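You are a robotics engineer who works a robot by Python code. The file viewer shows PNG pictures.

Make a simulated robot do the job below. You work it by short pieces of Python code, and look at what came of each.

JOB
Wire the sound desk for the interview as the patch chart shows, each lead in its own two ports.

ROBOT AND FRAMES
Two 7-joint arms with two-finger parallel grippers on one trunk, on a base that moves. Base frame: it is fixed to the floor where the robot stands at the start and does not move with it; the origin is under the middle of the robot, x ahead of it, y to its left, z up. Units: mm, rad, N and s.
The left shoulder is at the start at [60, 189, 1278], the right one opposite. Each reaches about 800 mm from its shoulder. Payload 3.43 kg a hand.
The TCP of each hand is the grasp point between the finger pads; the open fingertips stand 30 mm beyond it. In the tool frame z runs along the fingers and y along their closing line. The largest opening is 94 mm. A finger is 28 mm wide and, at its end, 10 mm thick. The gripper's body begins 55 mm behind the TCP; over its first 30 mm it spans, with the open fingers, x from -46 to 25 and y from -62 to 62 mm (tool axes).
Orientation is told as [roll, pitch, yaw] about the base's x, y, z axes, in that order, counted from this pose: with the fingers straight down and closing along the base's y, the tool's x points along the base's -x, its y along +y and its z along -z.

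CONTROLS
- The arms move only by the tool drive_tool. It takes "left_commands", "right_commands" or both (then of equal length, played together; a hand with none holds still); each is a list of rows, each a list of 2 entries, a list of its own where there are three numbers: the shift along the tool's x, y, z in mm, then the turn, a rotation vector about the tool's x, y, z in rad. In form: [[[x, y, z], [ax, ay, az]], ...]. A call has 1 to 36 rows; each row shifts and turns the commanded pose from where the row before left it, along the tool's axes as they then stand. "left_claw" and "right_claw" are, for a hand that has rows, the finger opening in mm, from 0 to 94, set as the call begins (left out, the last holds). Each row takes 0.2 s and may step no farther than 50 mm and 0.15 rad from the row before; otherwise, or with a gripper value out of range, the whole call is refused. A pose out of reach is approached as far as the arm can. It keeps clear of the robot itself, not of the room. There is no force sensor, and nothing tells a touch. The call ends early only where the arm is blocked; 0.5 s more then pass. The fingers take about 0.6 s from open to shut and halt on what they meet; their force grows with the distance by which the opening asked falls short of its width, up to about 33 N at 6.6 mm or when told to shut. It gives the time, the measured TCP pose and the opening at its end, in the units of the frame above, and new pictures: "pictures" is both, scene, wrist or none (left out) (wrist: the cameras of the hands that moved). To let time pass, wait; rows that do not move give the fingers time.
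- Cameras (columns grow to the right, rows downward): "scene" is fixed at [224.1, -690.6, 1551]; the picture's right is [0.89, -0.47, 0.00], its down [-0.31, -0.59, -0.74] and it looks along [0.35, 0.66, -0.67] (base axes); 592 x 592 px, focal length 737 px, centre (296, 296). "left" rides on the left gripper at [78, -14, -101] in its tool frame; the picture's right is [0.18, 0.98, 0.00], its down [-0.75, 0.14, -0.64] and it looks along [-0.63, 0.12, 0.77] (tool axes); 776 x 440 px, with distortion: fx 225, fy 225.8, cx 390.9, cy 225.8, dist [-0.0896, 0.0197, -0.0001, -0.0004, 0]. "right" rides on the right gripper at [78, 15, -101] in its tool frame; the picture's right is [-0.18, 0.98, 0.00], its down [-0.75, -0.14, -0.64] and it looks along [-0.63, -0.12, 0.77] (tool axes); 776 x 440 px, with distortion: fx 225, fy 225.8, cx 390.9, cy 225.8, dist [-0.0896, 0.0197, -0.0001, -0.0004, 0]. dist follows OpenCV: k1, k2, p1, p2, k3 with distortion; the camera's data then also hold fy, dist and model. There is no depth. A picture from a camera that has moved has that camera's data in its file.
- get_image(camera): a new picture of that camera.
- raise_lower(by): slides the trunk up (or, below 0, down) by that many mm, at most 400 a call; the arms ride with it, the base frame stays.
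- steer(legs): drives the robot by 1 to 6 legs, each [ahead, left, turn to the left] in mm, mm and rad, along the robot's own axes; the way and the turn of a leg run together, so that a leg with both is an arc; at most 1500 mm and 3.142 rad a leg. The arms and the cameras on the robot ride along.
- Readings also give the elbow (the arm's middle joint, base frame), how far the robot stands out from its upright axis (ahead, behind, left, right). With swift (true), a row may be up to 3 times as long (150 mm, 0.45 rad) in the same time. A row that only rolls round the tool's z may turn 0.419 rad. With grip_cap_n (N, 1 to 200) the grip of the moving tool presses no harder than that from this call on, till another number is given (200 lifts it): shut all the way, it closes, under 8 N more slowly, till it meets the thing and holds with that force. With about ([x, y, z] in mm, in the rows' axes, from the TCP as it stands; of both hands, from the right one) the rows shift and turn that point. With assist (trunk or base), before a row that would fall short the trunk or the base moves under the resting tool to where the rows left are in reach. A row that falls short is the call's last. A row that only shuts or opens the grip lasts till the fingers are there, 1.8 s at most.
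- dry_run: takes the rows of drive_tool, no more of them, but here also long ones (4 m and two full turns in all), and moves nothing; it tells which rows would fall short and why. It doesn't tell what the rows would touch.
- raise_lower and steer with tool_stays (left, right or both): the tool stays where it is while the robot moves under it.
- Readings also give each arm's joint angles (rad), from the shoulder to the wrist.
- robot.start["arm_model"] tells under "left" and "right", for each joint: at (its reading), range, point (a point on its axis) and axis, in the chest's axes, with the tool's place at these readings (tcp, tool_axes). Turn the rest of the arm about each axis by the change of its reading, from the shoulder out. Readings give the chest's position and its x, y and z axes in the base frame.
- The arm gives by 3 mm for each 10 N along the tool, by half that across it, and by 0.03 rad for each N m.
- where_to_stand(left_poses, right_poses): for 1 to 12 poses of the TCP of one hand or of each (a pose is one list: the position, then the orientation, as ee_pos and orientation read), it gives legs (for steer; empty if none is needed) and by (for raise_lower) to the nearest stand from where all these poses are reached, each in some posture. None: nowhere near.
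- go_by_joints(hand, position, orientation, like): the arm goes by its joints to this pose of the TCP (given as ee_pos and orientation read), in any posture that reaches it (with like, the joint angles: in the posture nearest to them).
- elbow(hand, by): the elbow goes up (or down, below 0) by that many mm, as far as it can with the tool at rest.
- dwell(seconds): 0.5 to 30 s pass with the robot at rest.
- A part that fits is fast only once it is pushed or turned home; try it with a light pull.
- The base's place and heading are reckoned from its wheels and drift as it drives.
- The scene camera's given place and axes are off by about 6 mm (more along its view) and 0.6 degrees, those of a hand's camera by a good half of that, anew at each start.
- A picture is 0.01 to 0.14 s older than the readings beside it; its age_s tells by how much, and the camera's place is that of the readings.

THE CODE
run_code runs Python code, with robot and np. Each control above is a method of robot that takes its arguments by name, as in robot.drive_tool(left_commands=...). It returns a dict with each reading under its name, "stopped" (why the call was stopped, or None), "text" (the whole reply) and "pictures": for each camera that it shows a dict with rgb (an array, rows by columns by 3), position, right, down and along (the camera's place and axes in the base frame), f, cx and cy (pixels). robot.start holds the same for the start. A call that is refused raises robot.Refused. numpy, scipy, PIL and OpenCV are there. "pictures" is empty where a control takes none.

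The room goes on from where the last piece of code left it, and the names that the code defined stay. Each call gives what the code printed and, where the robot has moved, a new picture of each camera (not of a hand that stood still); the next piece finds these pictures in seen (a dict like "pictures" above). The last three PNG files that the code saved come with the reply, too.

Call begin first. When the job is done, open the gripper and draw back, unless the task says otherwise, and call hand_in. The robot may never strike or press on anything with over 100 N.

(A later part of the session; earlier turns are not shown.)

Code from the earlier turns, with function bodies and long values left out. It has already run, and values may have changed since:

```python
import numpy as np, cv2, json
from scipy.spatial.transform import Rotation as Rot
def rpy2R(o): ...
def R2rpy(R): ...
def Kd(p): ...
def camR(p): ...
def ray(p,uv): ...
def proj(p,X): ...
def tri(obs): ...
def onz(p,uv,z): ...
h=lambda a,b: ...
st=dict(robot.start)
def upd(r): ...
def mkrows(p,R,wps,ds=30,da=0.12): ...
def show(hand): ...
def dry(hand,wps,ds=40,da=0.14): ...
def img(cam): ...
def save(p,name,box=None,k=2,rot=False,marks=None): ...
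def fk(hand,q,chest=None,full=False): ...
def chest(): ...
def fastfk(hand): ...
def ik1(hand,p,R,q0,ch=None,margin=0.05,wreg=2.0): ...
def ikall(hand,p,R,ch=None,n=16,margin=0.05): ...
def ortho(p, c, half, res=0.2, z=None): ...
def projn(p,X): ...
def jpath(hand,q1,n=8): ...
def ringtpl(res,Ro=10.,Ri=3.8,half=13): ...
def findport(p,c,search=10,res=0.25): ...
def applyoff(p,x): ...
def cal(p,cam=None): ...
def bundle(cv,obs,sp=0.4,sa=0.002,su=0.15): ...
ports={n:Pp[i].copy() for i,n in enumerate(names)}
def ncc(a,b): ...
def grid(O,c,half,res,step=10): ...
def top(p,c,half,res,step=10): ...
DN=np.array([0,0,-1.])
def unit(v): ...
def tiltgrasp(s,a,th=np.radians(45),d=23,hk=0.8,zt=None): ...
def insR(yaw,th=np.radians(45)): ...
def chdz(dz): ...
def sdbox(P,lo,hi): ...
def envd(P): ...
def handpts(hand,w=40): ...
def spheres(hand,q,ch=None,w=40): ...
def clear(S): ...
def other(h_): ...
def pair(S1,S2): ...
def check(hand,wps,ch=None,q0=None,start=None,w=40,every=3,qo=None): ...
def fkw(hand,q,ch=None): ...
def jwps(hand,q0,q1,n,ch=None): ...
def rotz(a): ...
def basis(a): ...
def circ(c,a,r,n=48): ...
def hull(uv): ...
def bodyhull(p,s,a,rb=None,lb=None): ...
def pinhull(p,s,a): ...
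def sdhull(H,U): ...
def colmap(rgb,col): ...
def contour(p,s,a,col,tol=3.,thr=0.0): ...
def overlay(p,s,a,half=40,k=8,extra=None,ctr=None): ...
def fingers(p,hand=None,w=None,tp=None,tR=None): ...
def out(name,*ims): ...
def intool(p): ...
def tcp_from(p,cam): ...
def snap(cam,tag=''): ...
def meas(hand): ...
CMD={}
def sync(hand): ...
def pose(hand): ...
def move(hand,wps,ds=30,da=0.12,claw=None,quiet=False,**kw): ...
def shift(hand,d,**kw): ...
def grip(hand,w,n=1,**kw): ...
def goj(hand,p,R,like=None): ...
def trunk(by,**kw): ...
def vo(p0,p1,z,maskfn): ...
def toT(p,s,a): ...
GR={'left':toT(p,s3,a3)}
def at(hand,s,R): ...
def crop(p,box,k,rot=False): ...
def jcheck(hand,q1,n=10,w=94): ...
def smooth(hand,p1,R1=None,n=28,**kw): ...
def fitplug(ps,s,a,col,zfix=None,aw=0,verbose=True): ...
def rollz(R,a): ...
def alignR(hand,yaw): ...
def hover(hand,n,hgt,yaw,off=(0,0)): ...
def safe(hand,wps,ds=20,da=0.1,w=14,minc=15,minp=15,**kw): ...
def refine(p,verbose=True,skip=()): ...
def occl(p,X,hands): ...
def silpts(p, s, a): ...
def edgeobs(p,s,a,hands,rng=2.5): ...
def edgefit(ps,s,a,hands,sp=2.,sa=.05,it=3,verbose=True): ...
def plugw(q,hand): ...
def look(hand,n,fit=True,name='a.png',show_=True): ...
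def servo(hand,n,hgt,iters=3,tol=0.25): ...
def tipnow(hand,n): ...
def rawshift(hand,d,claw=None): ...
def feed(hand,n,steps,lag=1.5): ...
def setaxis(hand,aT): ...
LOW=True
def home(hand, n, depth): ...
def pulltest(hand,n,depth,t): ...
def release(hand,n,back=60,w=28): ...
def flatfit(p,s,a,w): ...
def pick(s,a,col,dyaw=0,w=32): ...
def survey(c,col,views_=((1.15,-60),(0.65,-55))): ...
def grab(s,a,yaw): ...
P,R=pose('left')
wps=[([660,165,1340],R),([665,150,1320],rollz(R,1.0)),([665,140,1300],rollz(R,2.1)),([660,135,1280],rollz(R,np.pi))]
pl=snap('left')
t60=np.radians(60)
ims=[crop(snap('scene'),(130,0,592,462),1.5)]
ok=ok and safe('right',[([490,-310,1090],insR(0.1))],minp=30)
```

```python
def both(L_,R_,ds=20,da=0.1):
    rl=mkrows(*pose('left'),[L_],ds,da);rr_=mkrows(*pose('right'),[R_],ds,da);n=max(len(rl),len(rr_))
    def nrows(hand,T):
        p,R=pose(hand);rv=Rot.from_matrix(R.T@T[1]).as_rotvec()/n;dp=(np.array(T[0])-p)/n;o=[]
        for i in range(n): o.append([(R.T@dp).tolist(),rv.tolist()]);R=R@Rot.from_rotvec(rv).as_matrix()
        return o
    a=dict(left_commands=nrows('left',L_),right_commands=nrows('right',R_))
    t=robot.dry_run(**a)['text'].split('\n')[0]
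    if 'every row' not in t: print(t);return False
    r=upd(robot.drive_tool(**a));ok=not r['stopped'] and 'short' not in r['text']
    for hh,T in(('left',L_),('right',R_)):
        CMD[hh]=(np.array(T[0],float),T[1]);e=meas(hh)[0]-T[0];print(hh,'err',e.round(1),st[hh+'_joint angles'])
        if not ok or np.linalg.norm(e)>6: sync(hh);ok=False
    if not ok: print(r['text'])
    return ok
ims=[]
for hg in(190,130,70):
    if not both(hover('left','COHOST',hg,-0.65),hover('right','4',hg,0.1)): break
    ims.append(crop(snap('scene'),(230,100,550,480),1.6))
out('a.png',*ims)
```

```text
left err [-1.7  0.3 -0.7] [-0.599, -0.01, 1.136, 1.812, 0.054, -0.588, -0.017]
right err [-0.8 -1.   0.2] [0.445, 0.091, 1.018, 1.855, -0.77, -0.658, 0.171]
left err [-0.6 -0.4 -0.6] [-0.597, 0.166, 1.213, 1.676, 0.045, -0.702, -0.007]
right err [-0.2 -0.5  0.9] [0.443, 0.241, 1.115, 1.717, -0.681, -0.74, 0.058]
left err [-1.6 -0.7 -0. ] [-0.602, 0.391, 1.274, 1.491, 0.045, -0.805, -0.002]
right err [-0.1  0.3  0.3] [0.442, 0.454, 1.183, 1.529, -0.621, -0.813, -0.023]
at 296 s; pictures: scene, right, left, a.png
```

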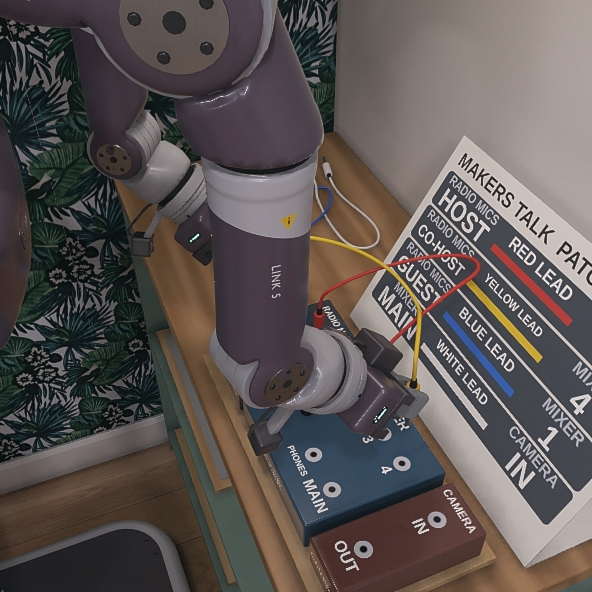

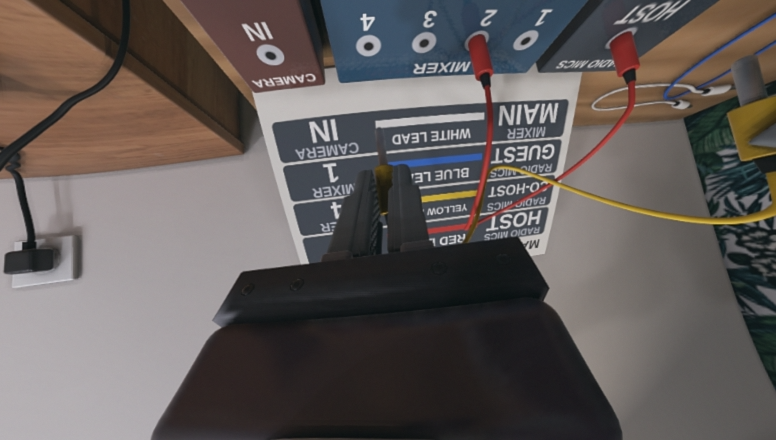

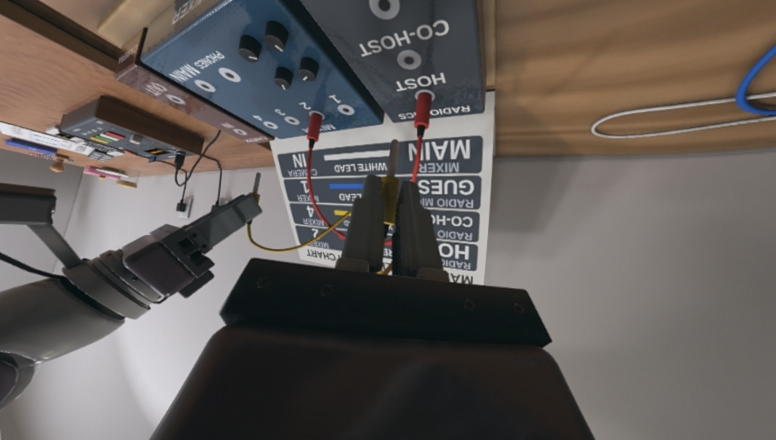

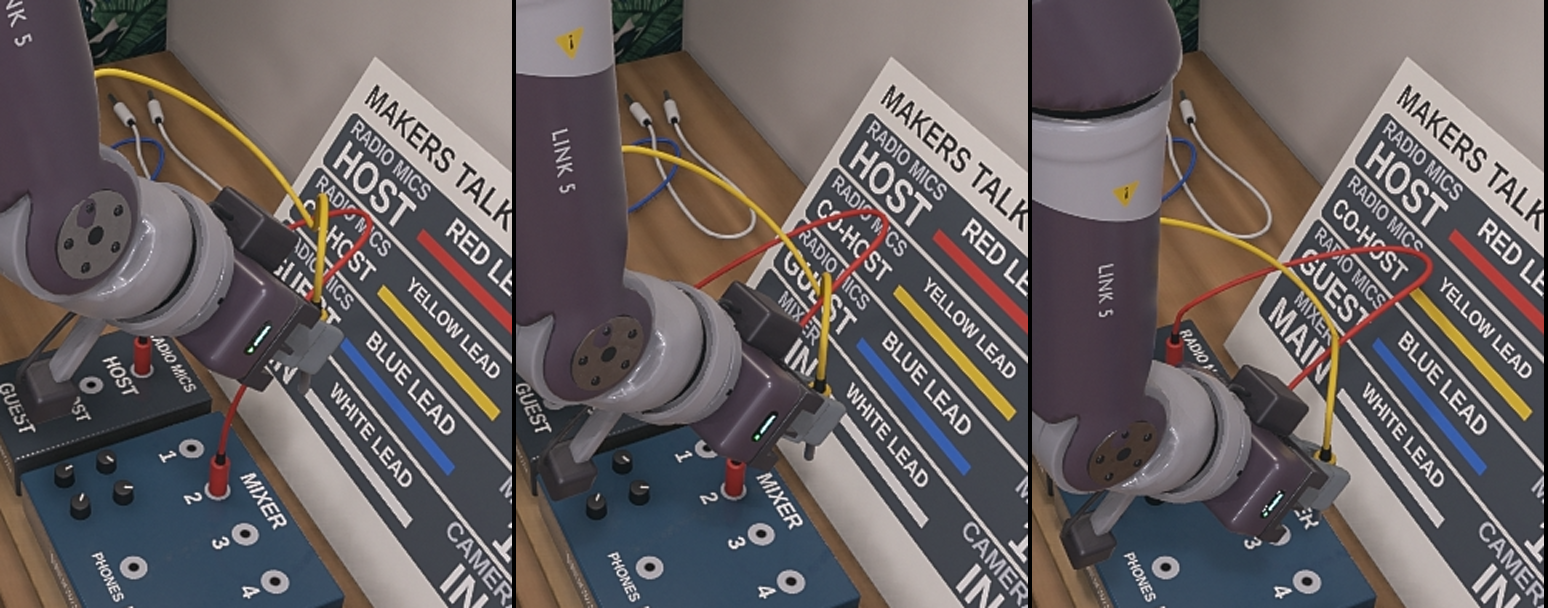

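```python
def calgrips(update=True):
    pl,pr,sc=snap('left'),snap('right'),snap('scene');ql,qr,qs=refine(pl),refine(pr),cal(sc)
    HS=[(ql['tp'],ql['tR'],st['left_width']),(qr['tp'],qr['tR'],st['right_width'])];rows=[]
    for hand,q,q2,nm in(('left',ql,qr,'a.png'),('right',qr,ql,'b.png')):
        s,a=edgefit([q,q2],*plugw(q,hand),HS,sp=1.5,sa=.012);g=toT(q,s,a);print(hand,g,'was',GR[hand])
        out(nm,overlay(q,s,a,45,6)[::-1,::-1],overlay(q2,s,a,45,6)[::-1,::-1],overlay(qs,s,a,30,9))
        if update: GR[hand]=g
both(hover('left','COHOST',50,-0.65),hover('right','4',60,0.5,(0,20)))
calgrips()
```

```text
left err [-2.3  1.5  0.7] [-0.6, 0.468, 1.285, 1.429, 0.044, -0.831, 0.0]
right err [-0.9 -0.6 -0.4] [0.536, 0.611, 1.021, 1.463, -1.173, -0.771, 0.056]
left ['COHOST', 'GUEST', '1', '3', '4', 'MAIN', 'OUT', 'PH'] [-0.2 -1.9 -0.9  0.6  0.2 -0.8] rms 0.06
right ['COHOST', 'GUEST', '1', '3', '4', 'IN'] [ 0.4 -0.2 -1.4  0.  -0.2  1.6] rms 0.07
edgefit moved [ 0.96 -1.33 -0.03] tip moved [ 0.54 -1.15 -0.03] axis [-0.01  0.01 -1.  ] n [46, 68] bias [-0.42 -0.05]
left (array([ 6.62,  0.9 , 43.19]), array([ 0.72, -0.  ,  0.7 ])) was (array([ 7.71,  1.37, 42.05]), array([0.71, 0.  , 0.71]))
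edgefit moved [ 0.06 -0.66 -0.39] tip moved [ 0.03 -0.34 -0.39] axis [-0.01  0.01 -1.  ] n [42, 60] bias [-0.04 -0.36]
right (array([ 9.68, -0.3 , 40.35]), array([0.71, 0.01, 0.7 ])) was (array([ 9.22,  0.3 , 40.26]), array([0.71, 0.  , 0.7 ]))
at 298 s; pictures: scene, right, left, a.png, b.png
```

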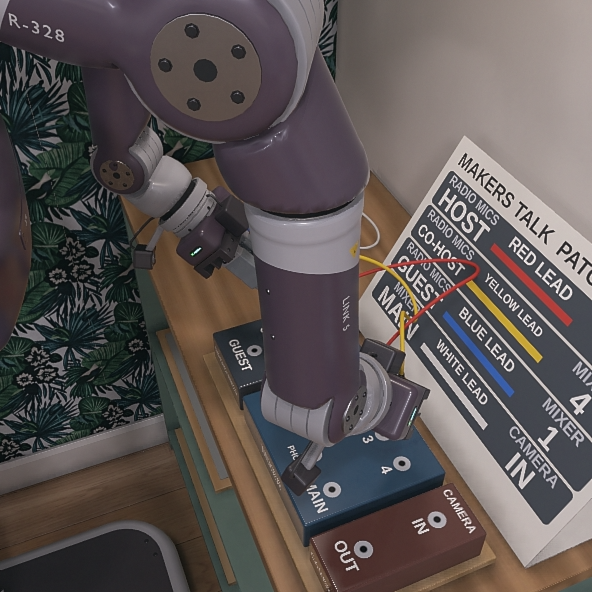

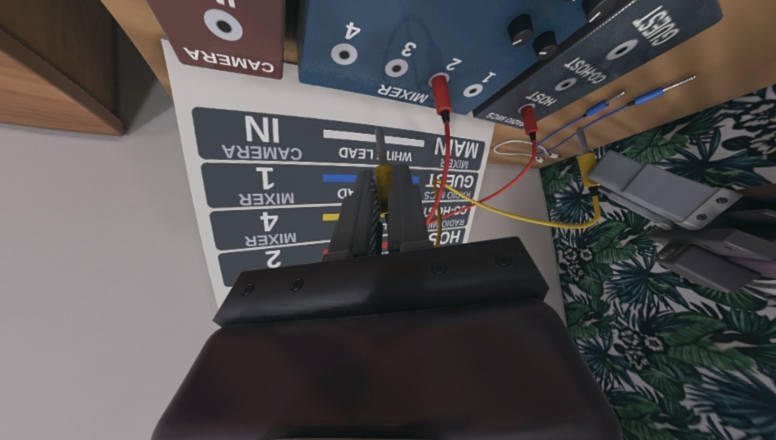

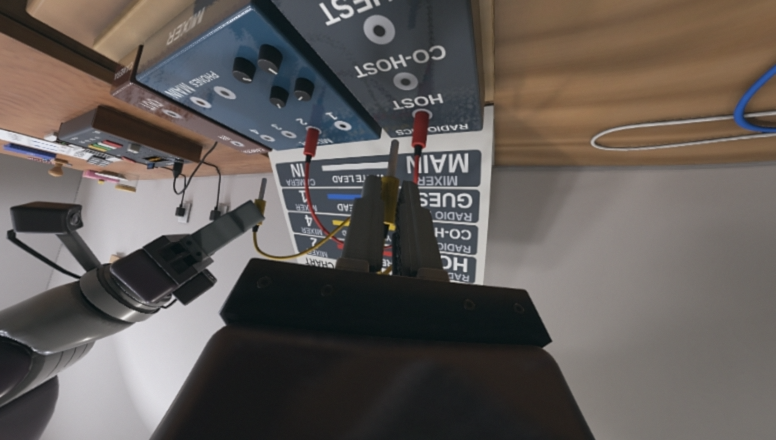

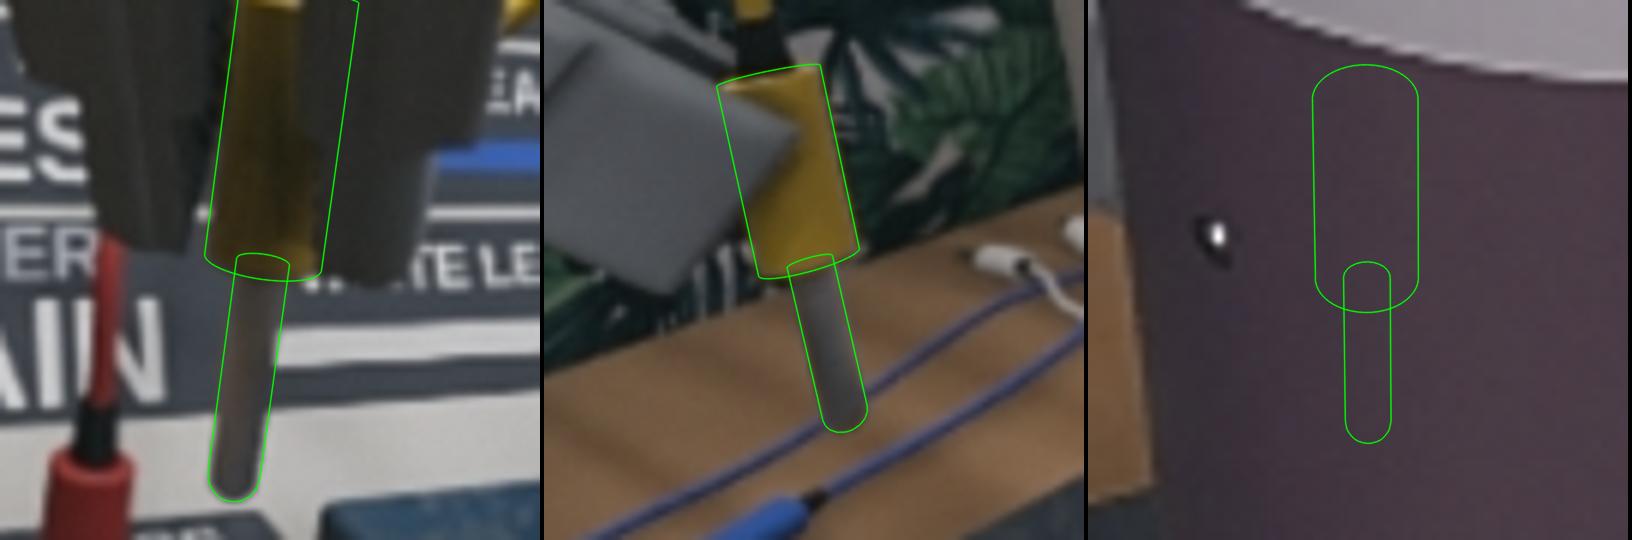

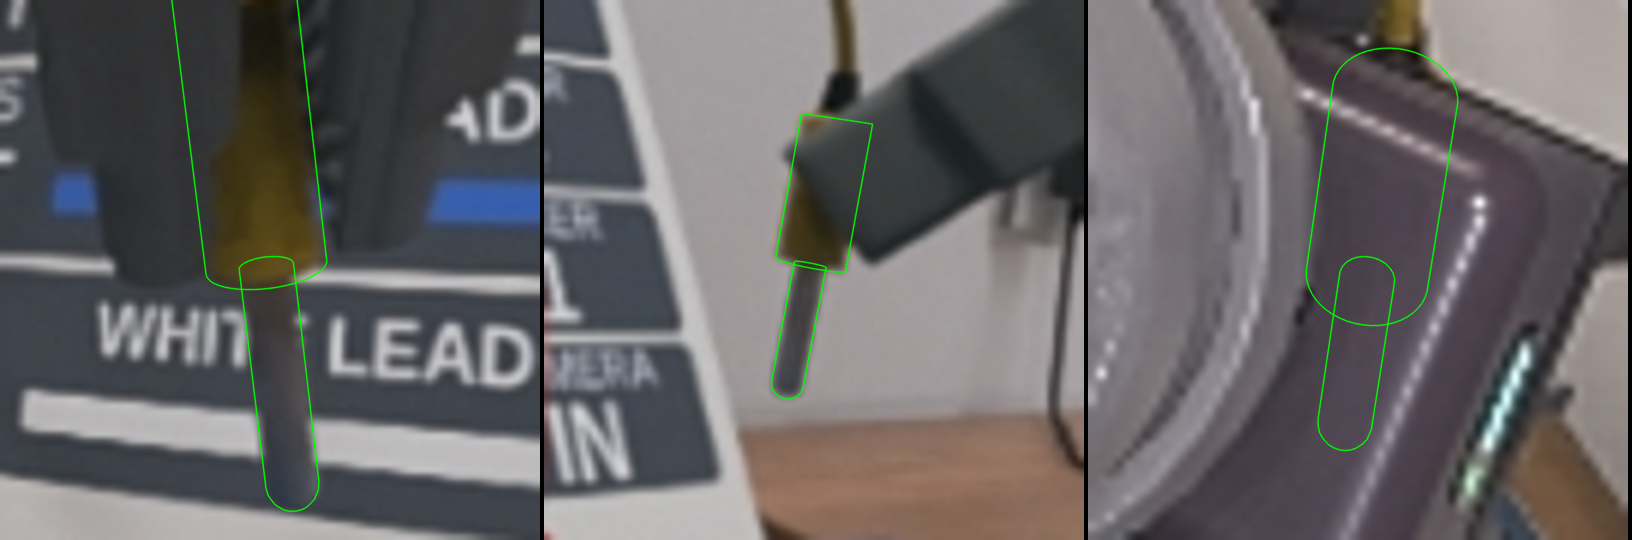

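```python
def start(hand,n,yaw):
    global LOW
    LOW=False
    if not safe(hand,[hover(hand,n,28,yaw),hover(hand,n,8,yaw)],ds=12,minc=5): return None
    servo(hand,n,2.5,iters=3,tol=.35)
    LOW=True
    t0,_=tipnow(hand,n);print('before',t0.round(2))
    if np.abs(t0[:2]).max()>1.0: rawshift(hand,[-t0[0],-t0[1],0]);t0,_=tipnow(hand,n);print('again',t0.round(2))
    dep=-t0[2]
    for d in(3,3,4,5):
        rawshift(hand,[0,0,-d]);dep+=d;t,a=tipnow(hand,n);print('cmd',round(dep,1),'tip',t.round(2),'lag',round(dep+t[2],1))
        if dep+t[2]>2.5: break
    look(hand,n,fit=False);return dep
dep=start('left','COHOST',-0.65)
```

```text
left clear ('box', 43, 6) other 179 | every row is in reach
left at [501.3 -74.2 931.2] err [-1.5  0.7 -0.7] [ 1. -1. -3.] w 12.6 q [-0.6, 0.653, 1.297, 1.281, 0.044, -0.892, 0.0]
err [ 2.4  -0.74 -4.88] tilt [-0.  0.  0.]
err [-0.56 -0.28 -0.6 ] tilt [-0.  0.  0.]
err [-0.46  0.35  0.61] tilt [-0.  0.  0.]
before [-0.41 -0.42  2.14]
cmd 0.9 tip [-0.69 -0.51 -0.96] lag -0.1
cmd 3.9 tip [-0.34 -0.22 -2.92] lag 0.9
cmd 7.9 tip [-0.26  0.03 -6.78] lag 1.1
cmd 12.9 tip [  0.28  -0.31 -11.19] lag 1.7
tip-port (own camera) [  0.26  -0.29 -11.17] axis [ 0.   -0.01 -1.  ]
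at 304 s; pictures: scene, left, a.png
```

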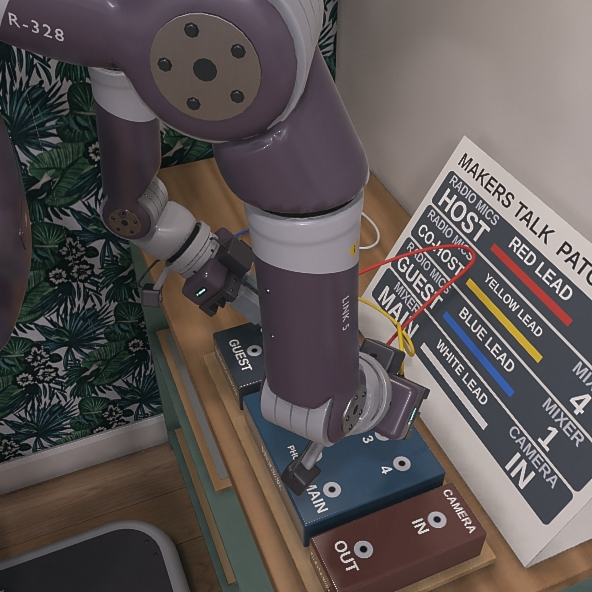

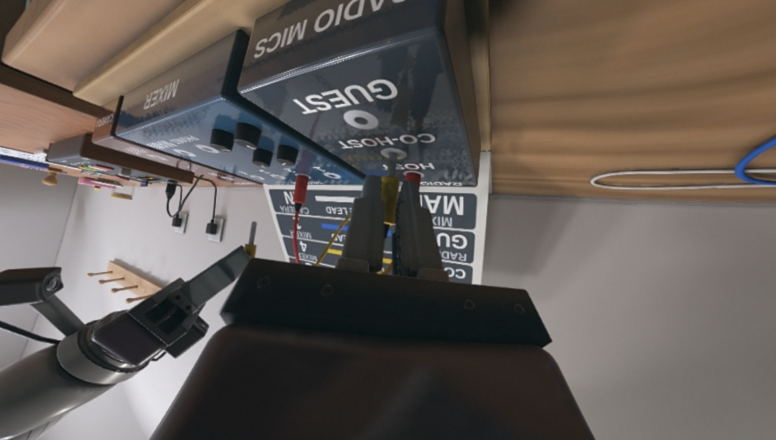

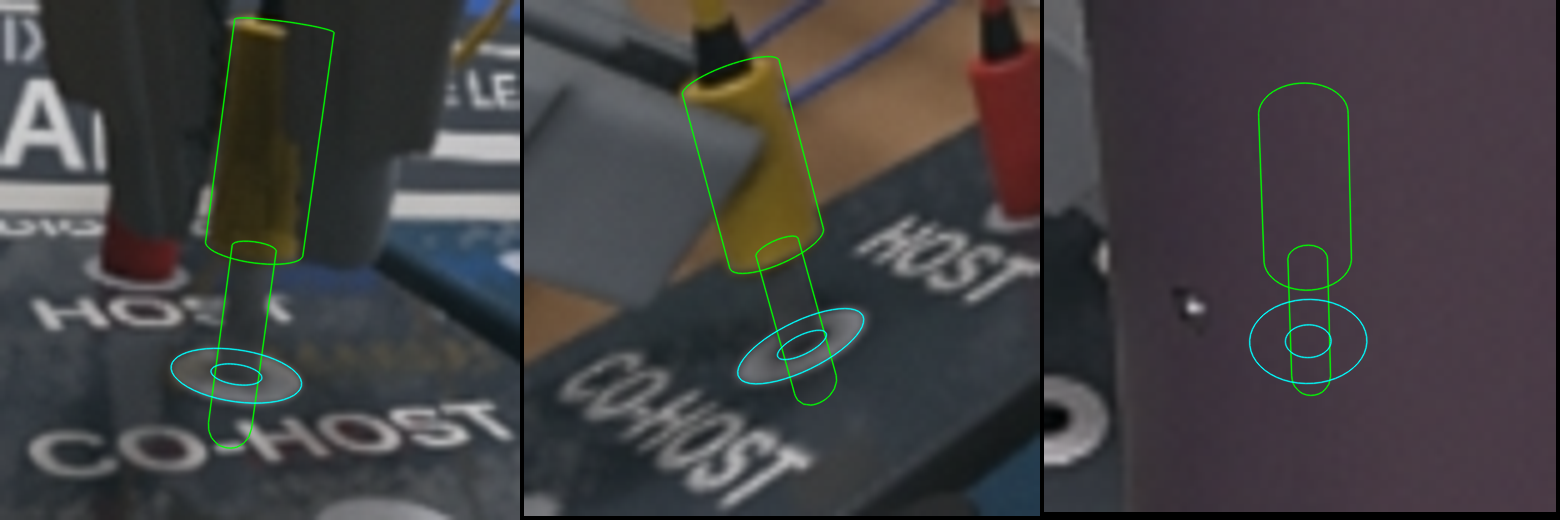

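```python
dep,t=home('left','COHOST',dep)
def seatview(n,cam,name='a.png'):
    q=refine(snap(cam),False,skip=(n,));return overlay(q,ports[n],DN,30,8,ctr=ports[n]+[0,0,15])[::-1,::-1]
out('a.png',seatview('COHOST','left'),seatview('COHOST','right'))
```

```text
cmd 16.9 tip [  1.15  -1.   -15.9 ] lag 1.0
cmd 20.9 tip [  0.09   0.03 -18.02] lag 2.8
cmd 24.9 tip [  0.96  -0.34 -18.96] lag 5.9
cmd 28.9 tip [  0.72  -2.46 -23.96] lag 4.9
cmd 30.9 tip [  1.11  -1.73 -26.86] lag 4.0
cmd 32.9 tip [  1.47  -0.45 -27.38] lag 5.5
cmd 34.9 tip [  0.73  -1.12 -30.28] lag 4.6
cmd 36.0 tip [  0.94  -1.51 -29.77] lag 6.2
at 308 s; pictures: scene, left, a.png
```

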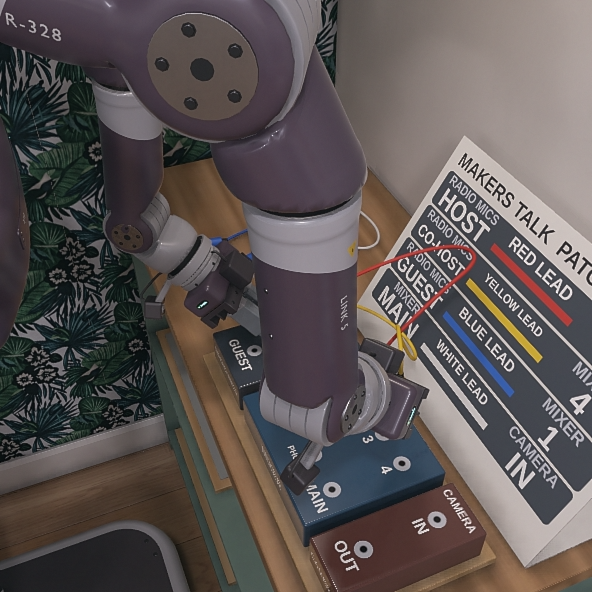

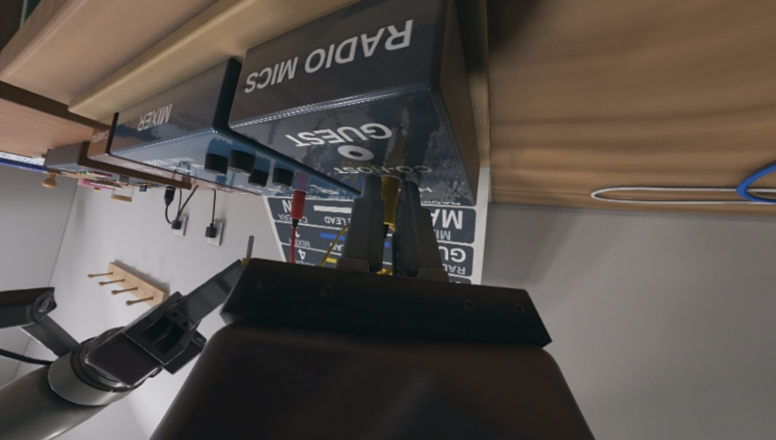

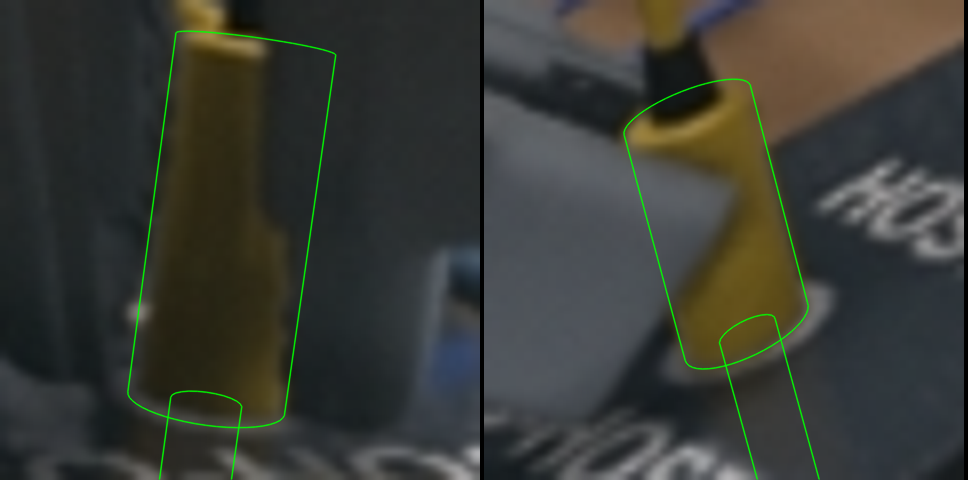

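```python
def pulltest(hand,n,depth):
    d=depth-30;ims=[];o=other(hand)
    rawshift(hand,[0,0,d/2]);rawshift(hand,[0,0,d/2]);ims.append(seatview(n,o));t0=tipnow(hand,n)[0]
    rawshift(hand,[0,0,1.6]);t1=tipnow(hand,n)[0];ims.append(seatview(n,o))
    rawshift(hand,[0,0,-5.6]);t2=tipnow(hand,n)[0];rawshift(hand,[0,0,3.8]);t3=tipnow(hand,n)[0];ims.append(seatview(n,o))
    print('unloaded',t0.round(2),'pulled',t1.round(2),'pressed',t2.round(2),'rest',t3.round(2));out('p.png',*ims)
pulltest('left','COHOST',dep);release('left','COHOST')
import shutil;shutil.copy('a.png','c.png')
safe('left',([470,-100,1000],insR(-0.9)),w=30)
dep=start('right','4',0.1)
```

```text
unloaded [  1.63  -1.33 -29.  ] pulled [  0.05  -0.49 -28.89] pressed [  0.27  -2.19 -30.35] rest [  0.36  -1.07 -29.47]
left width 27.7 None
left at [469.1 -48.7 936.3] err [-0.2  0.8  0.4] [ 0. -0. -0.] w 27.7 q [-0.6, 0.59, 1.377, 1.379, 0.037, -1.005, 0.012]
left ['GUEST', 'PH'] [ 0.7 -1.6 -0.8  0.6  0.3 -0.5] rms 0.03
right ['GUEST', '1', '3', '4', 'IN'] [-0.9 -0.2 -2.4  0.4 -1.2  0.3] rms 0.03
left clear ('box', 60, 9) other 150 | every row is in reach
left at [ 469.7  -99.5 1000.4] err [-0.3  0.5  0.4] [ 5.  4. -1.] w 27.7 q [-0.616, 0.361, 1.26, 1.55, -0.183, -0.808, -0.009]
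right clear ('box', 43, 9) other 138 | every row is in reach
right at [ 523.9 -319.7  932.5] err [-2.5  0.1  0.3] [-1.  1. -1.] w 12.4 q [0.431, 0.693, 1.203, 1.333, -0.565, -0.862, -0.087]
err [ 2.57  0.17 -5.77] tilt [ 0. -0.  0.]
err [-0.42  0.22  0.63] tilt [ 0. -0.  0.]
err [-0.87 -0.4  -0.25] tilt [-0.    0.01  0.  ]
before [-0.24 -0.16  2.49]
cmd 0.5 tip [-0.39 -0.27 -0.28] lag 0.2
cmd 3.5 tip [-0.01  0.19 -3.71] lag -0.2
cmd 7.5 tip [-0.26 -0.16 -7.17] lag 0.3
cmd 12.5 tip [ -0.15  -0.01 -11.41] lag 1.1
tip-port (own camera) [ -0.14  -0.01 -11.41] axis [-0.  0. -1.]
at 319 s; pictures: scene, right, left, p.png, c.png, a.png
```

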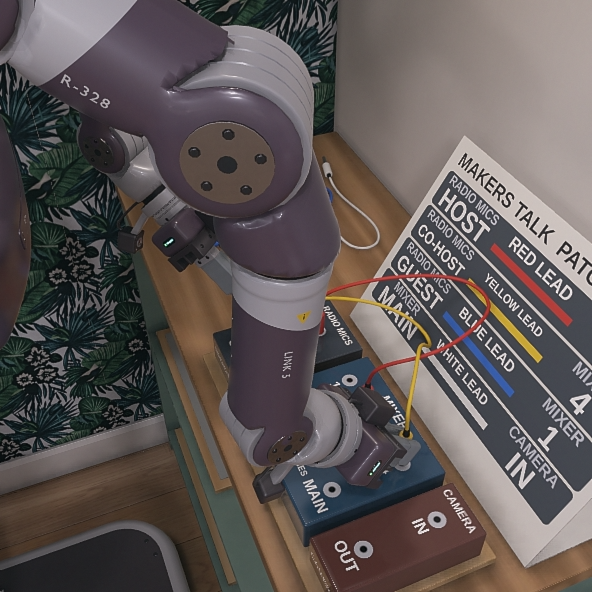

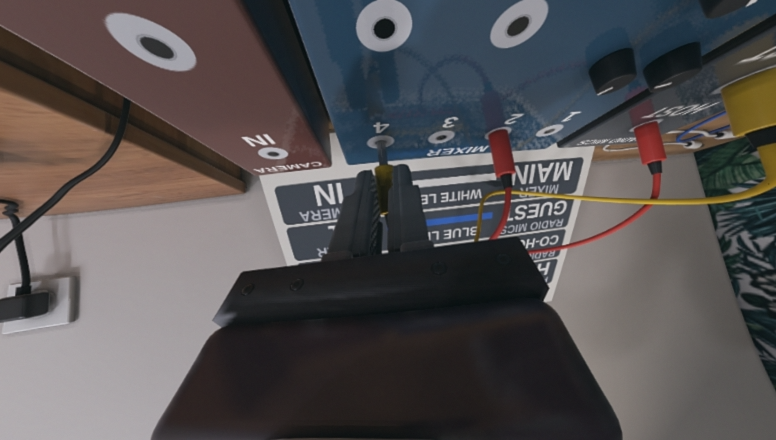

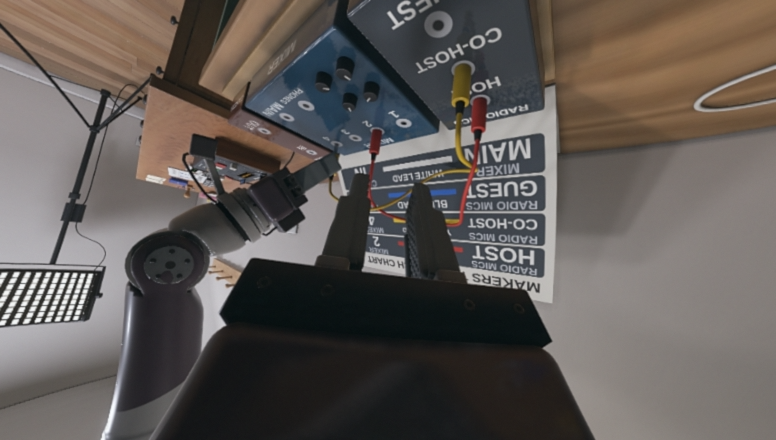

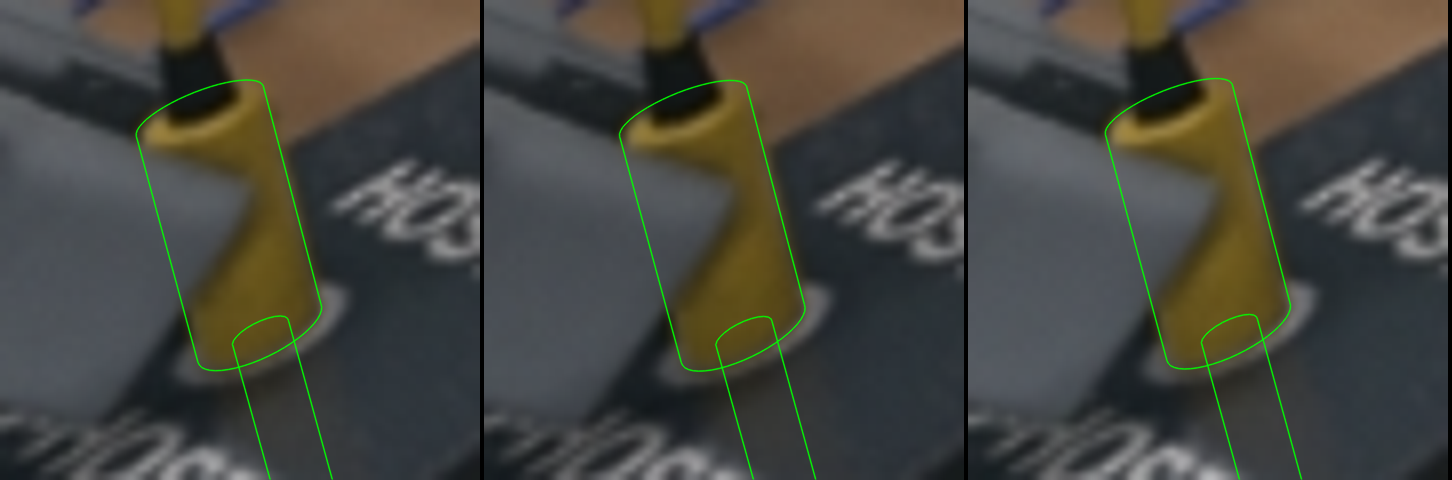

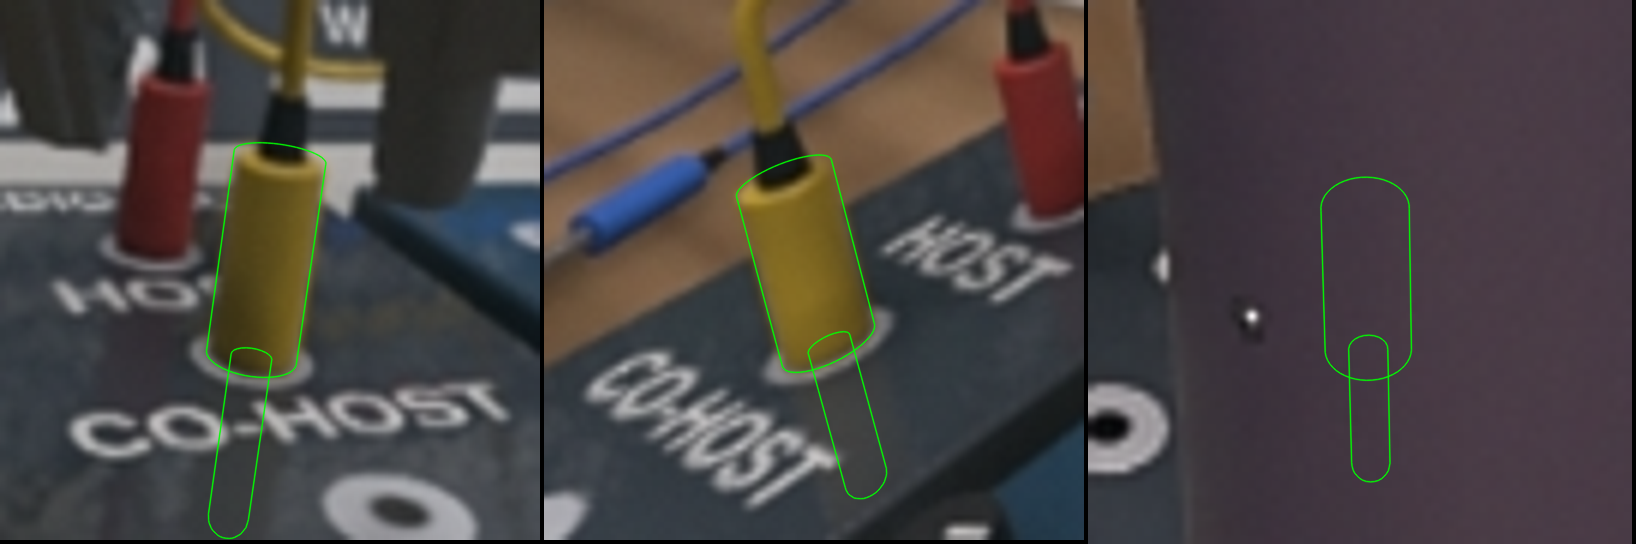

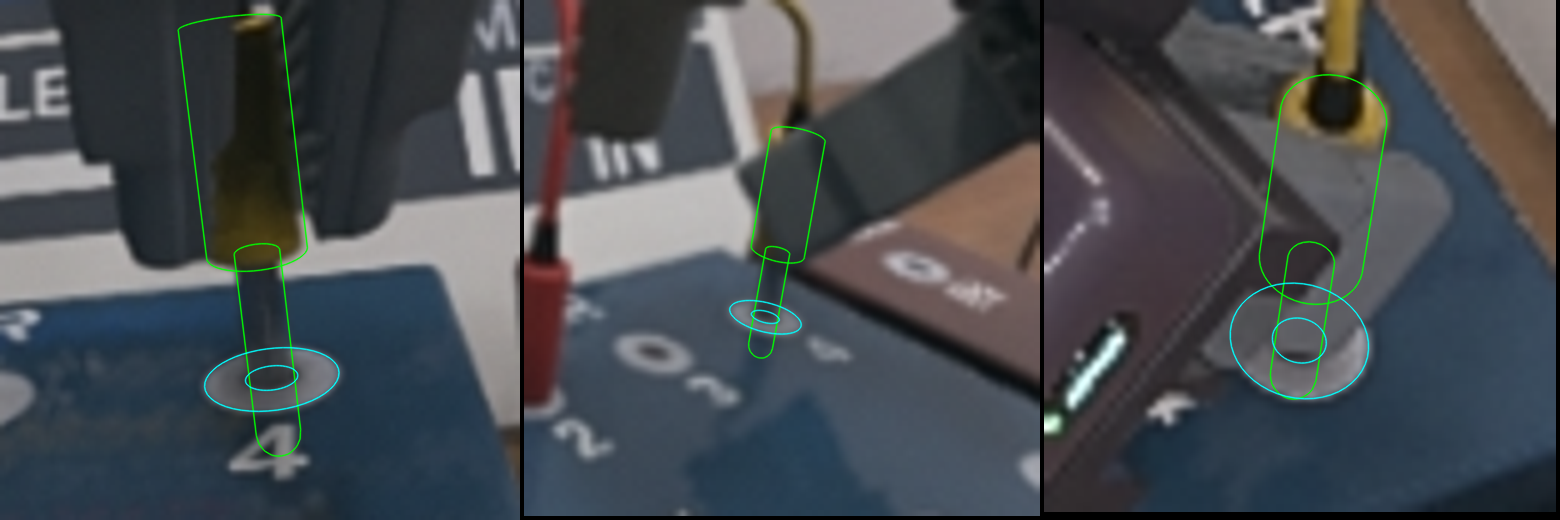

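```python
dep,t=home('right','4',dep)
if t[2]<-29:
    pulltest('right','4',dep);release('right','4')
else: look('right','4',fit=False)
```

```text
cmd 16.5 tip [ -0.04   0.01 -15.01] lag 1.5
cmd 20.5 tip [ -0.     0.02 -18.54] lag 2.0
cmd 24.5 tip [  0.22   0.04 -20.  ] lag 4.5
cmd 28.5 tip [  0.47   0.03 -24.82] lag 3.7
cmd 30.5 tip [  0.47   0.02 -26.73] lag 3.8
cmd 32.5 tip [  0.49   0.01 -28.23] lag 4.3
cmd 34.5 tip [  0.51  -0.02 -30.5 ] lag 4.0
cmd 36.0 tip [  0.56  -0.04 -30.47] lag 5.5
unloaded [ -0.1   -0.07 -30.53] pulled [ -0.13  -0.08 -30.54] pressed [  0.06  -0.06 -30.54] rest [ -0.14  -0.07 -30.53]
right width 28.4 None
right at [ 484.9 -324.3  936.2] err [ 0.1 -1.1 -0.6] [ 1. -0.  2.] w 28.4 q [0.538, 0.646, 1.258, 1.414, -0.627, -0.923, -0.161]
right ['1', '3', 'MAIN', 'OUT', 'IN', 'PH'] [ 0.4 -0.3 -1.7 -0.2  0.2  0.5] rms 0.07
left ['GUEST', '1', '3', 'MAIN', 'OUT', 'PH'] [ 0.4  0.  -1.3 -2.   2.2 -0. ] rms 0.06
at 329 s; pictures: scene, right, p.png, a.png
```

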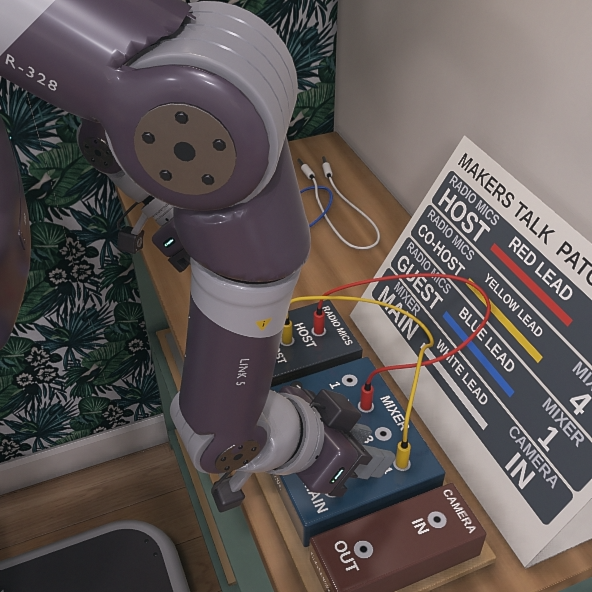

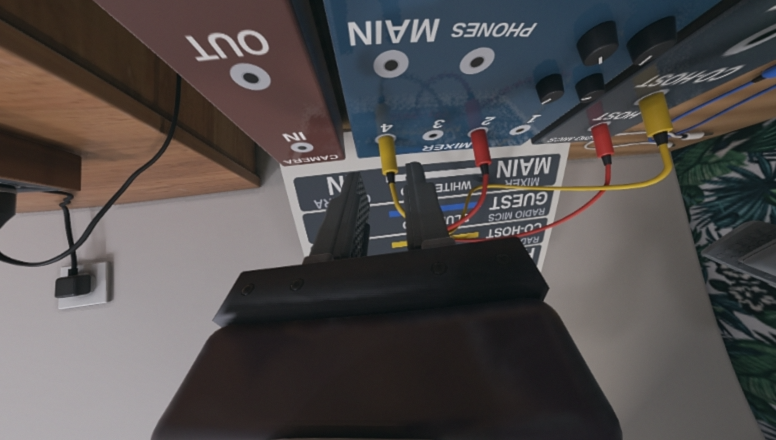

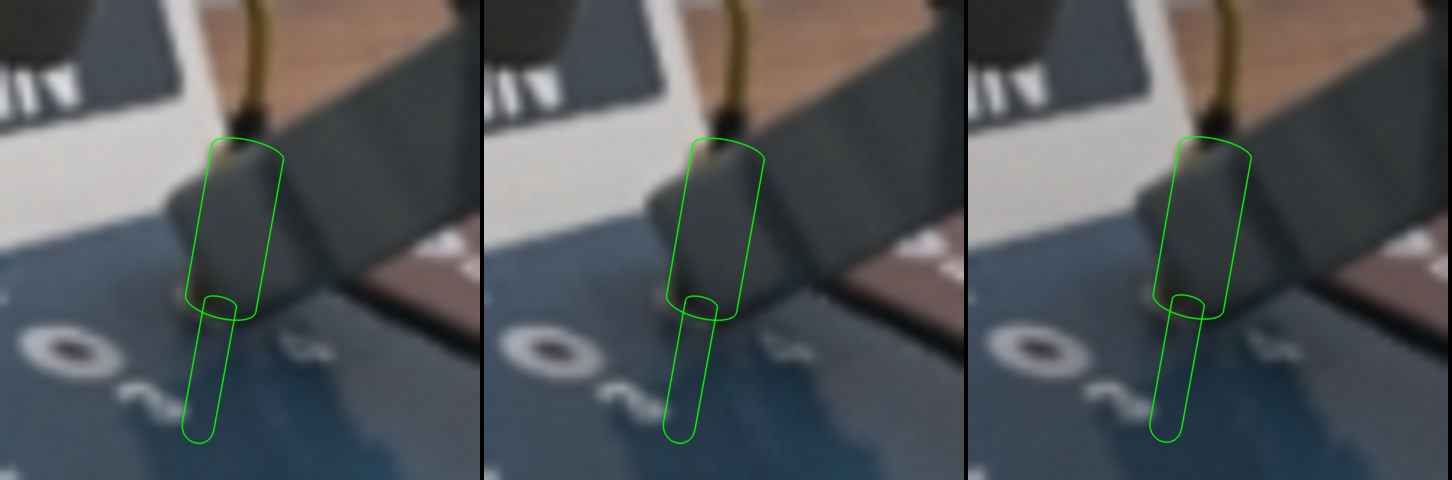

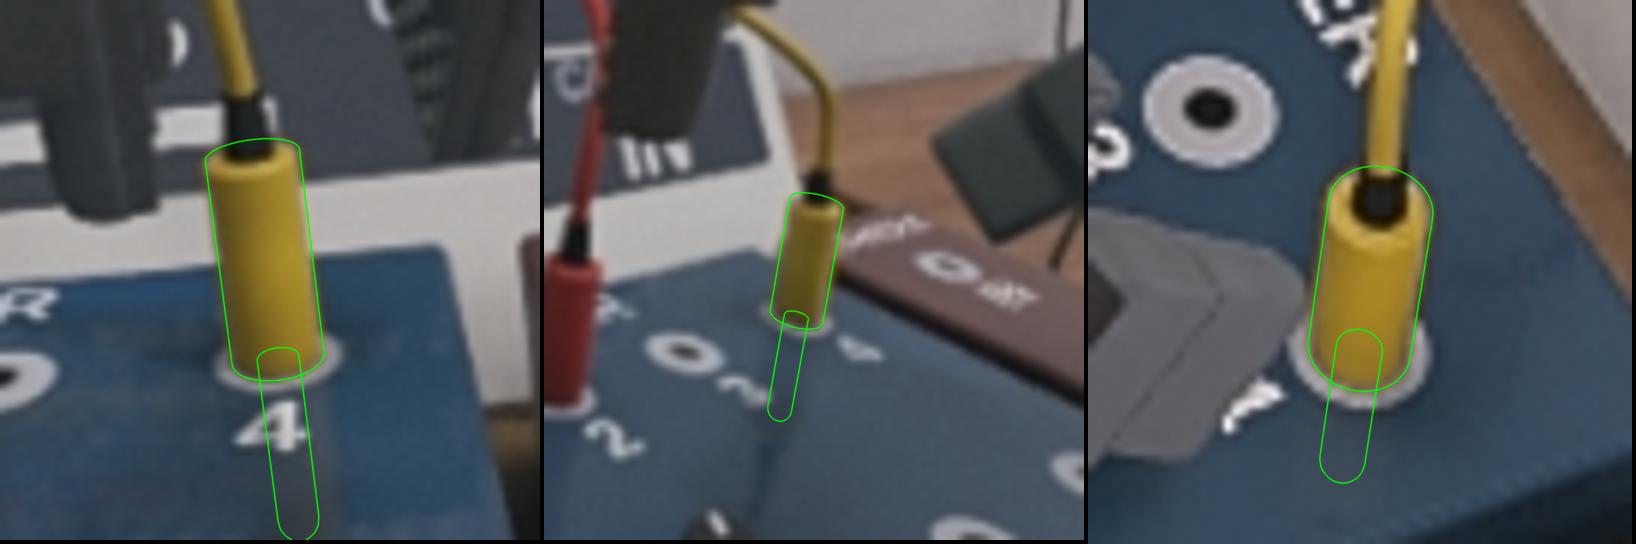

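```python
P,R=pose('right');safe('right',[(P+[-15,-10,60],R),([470,-400,1120],insR(-0.25))],w=30,ds=30)
P,R=pose('left');safe('left',[(P+[0,60,30],R),([620,190,1040],insR(-0.1,np.radians(35)))],w=30,ds=30)
p=snap('left');sc=snap('scene')
safe('left',([520,190,1020],insR(-0.1,np.radians(32))),w=30,ds=30);p2=snap('left')
out('a.png',top(cal(p),(700,220,805),(160,200),.4,50));out('b.png',top(cal(p2),(640,200,807),(160,180),.35,20))
```

```text
right clear ('box', 63, 9) other 144 | every row is in reach
right at [ 469.1 -400.9 1120. ] err [-0.9 -0.9  0. ] [-5. -1.  0.] w 28.4 q [0.665, 0.009, 0.99, 1.984, -0.602, -0.653, 0.12]
left clear ('knob', 110, 6) other 178 | every row is in reach
left at [ 622.2  190.8 1039.2] err [ 2.2  0.8 -0.8] [-1.  7. -4.] w 27.7 q [0.202, 0.335, 1.007, 1.574, -0.323, -0.389, 0.129]
left clear ('table', 188, 6) other 246 | every row is in reach
left at [ 520.7  192.3 1021.1] err [0.7 2.3 1.1] [-3.  2. -5.] w 27.7 q [0.246, 0.154, 1.201, 1.803, -0.253, -0.572, -0.002]
Traceback (most recent call last):
  File "code71", line 6, in <module>
    out('a.png',top(cal(p),(700,220,805),(160,200),.4,50));out('b.png',top(cal(p2),(640,200,807),(160,180),.35,20))
                                                                       ~~~^^^^^^^^^^^^^^^^^^^^^^^^^^^^^^^^^^^^^^^^
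  File "code13", line 17, in top
    def top(p,c,half,res,step=10): return grid(ortho(p,c,half,res),c,half,res,step)
                                          ~~~~^^^^^^^^^^^^^^^^^^^^^^^^^^^^^^^^^^^^^
  File "code13", line 15, in grid
    j=int(round((c[1]+hy-y)/res));O[::4,j]=(0,255,0);cv2.putText(O,str(int(y)),(j+2,12),0,0.4,(255,255,255),1)
                                  ~^^^^^^^
IndexError: index 1029 is out of bounds for axis 1 with size 1029
at 335 s; pictures: scene, right, left, a.png
```

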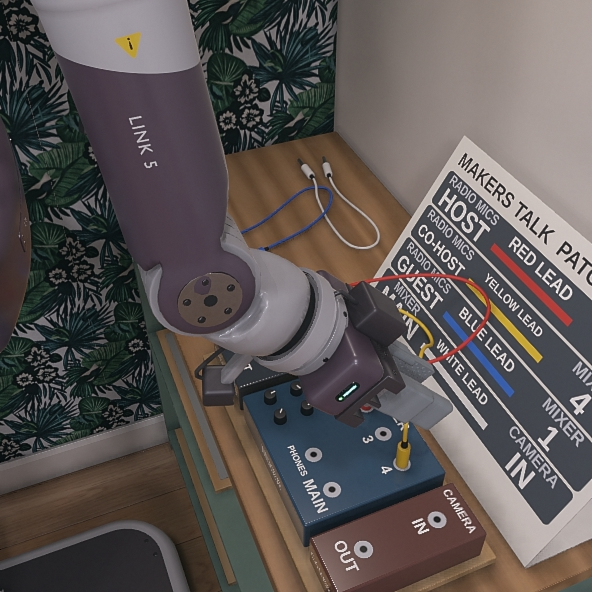

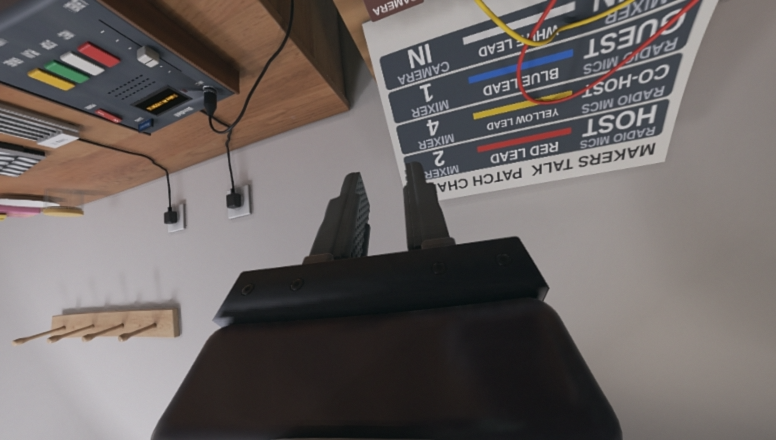

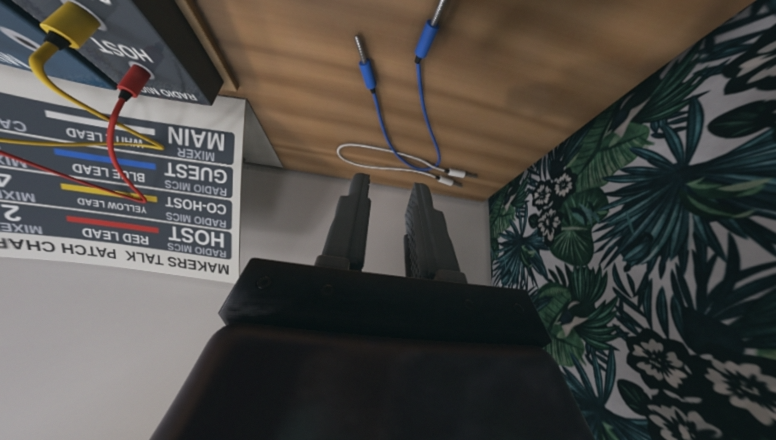

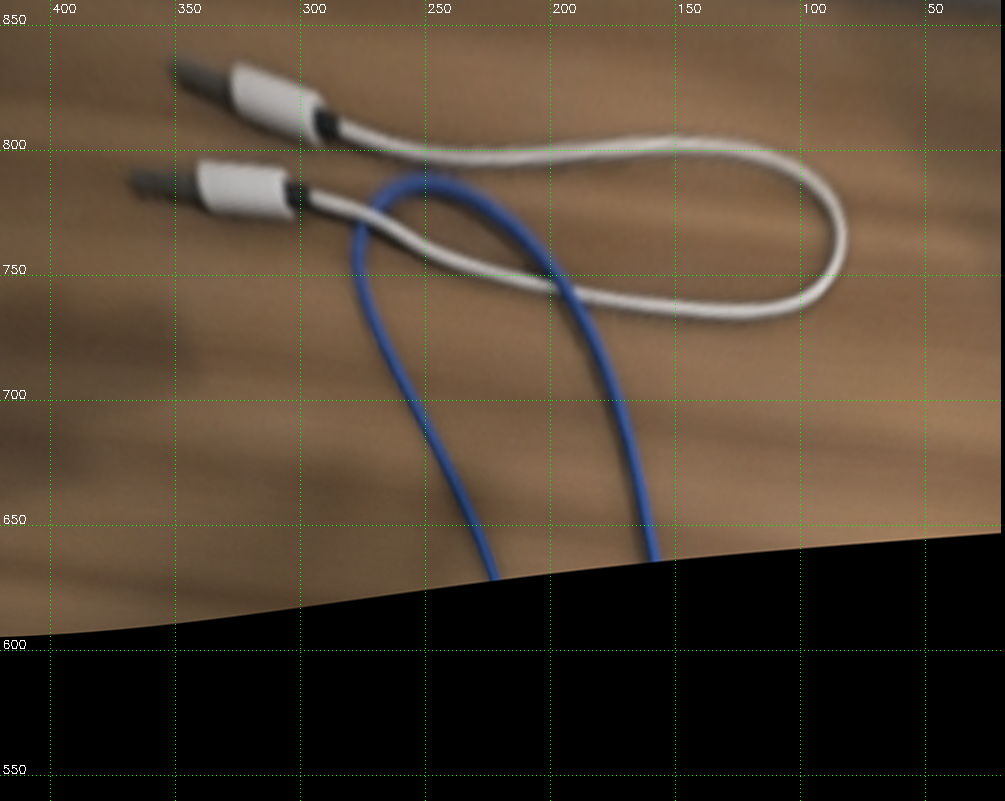

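```python
def grid(O,c,half,res,step=10):
    O=O.copy();hx,hy=(half,half) if np.isscalar(half) else half
    for x in np.arange(np.ceil((c[0]-hx)/step)*step,c[0]+hx,step):
        i=min(int(round((c[0]+hx-x)/res)),O.shape[0]-1);O[i,::4]=(0,255,0);cv2.putText(O,str(int(x)),(2,i-2),0,0.4,(255,255,255),1)
    for y in np.arange(np.ceil((c[1]-hy)/step)*step,c[1]+hy,step):
        j=min(int(round((c[1]+hy-y)/res)),O.shape[1]-1);O[::4,j]=(0,255,0);cv2.putText(O,str(int(y)),(j+2,12),0,0.4,(255,255,255),1)
    return O
out('b.png',top(cal(p2),(640,200,807),(160,180),.35,20))
q=cal(p2)
for tip,rear in(((358,36),(371,90)),((443,0),(420,58))):
    A_,B_=onz(q,tip,807),onz(q,rear,807);a=unit(A_-B_);s,a=fitplug([q],B_+32*a,a,'blue',zfix=807)
    for dy in(0,0.15,0.3,-0.15,-0.3):
        pg,Rg=tiltgrasp(s,rotz(dy)@a);print(dy,R2rpy(Rg),ikall('left',pg,Rg,chdz(-180),n=10))
```

```text
fit [576.2  145.49 807.  ] [-0.97 -0.24  0.  ] bias [-0.7] med 0.01
0 [-0.    0.79  0.24] []
0.15 [0.   0.79 0.39] []
0.3 [-0.    0.79  0.54] []
-0.15 [-0.    0.79  0.09] []
-0.3 [ 0.    0.79 -0.06] []
fit [527.77 215.03 807.  ] [-0.97  0.24  0.  ] bias [-0.6] med 0.01
0 [-0.    0.79 -0.24] []
0.15 [-0.    0.79 -0.09] []
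0.3 [0.   0.79 0.06] []
-0.15 [-0.    0.79 -0.39] []
-0.3 [ 0.    0.79 -0.54] []
at 335 s; pictures: b.png
```

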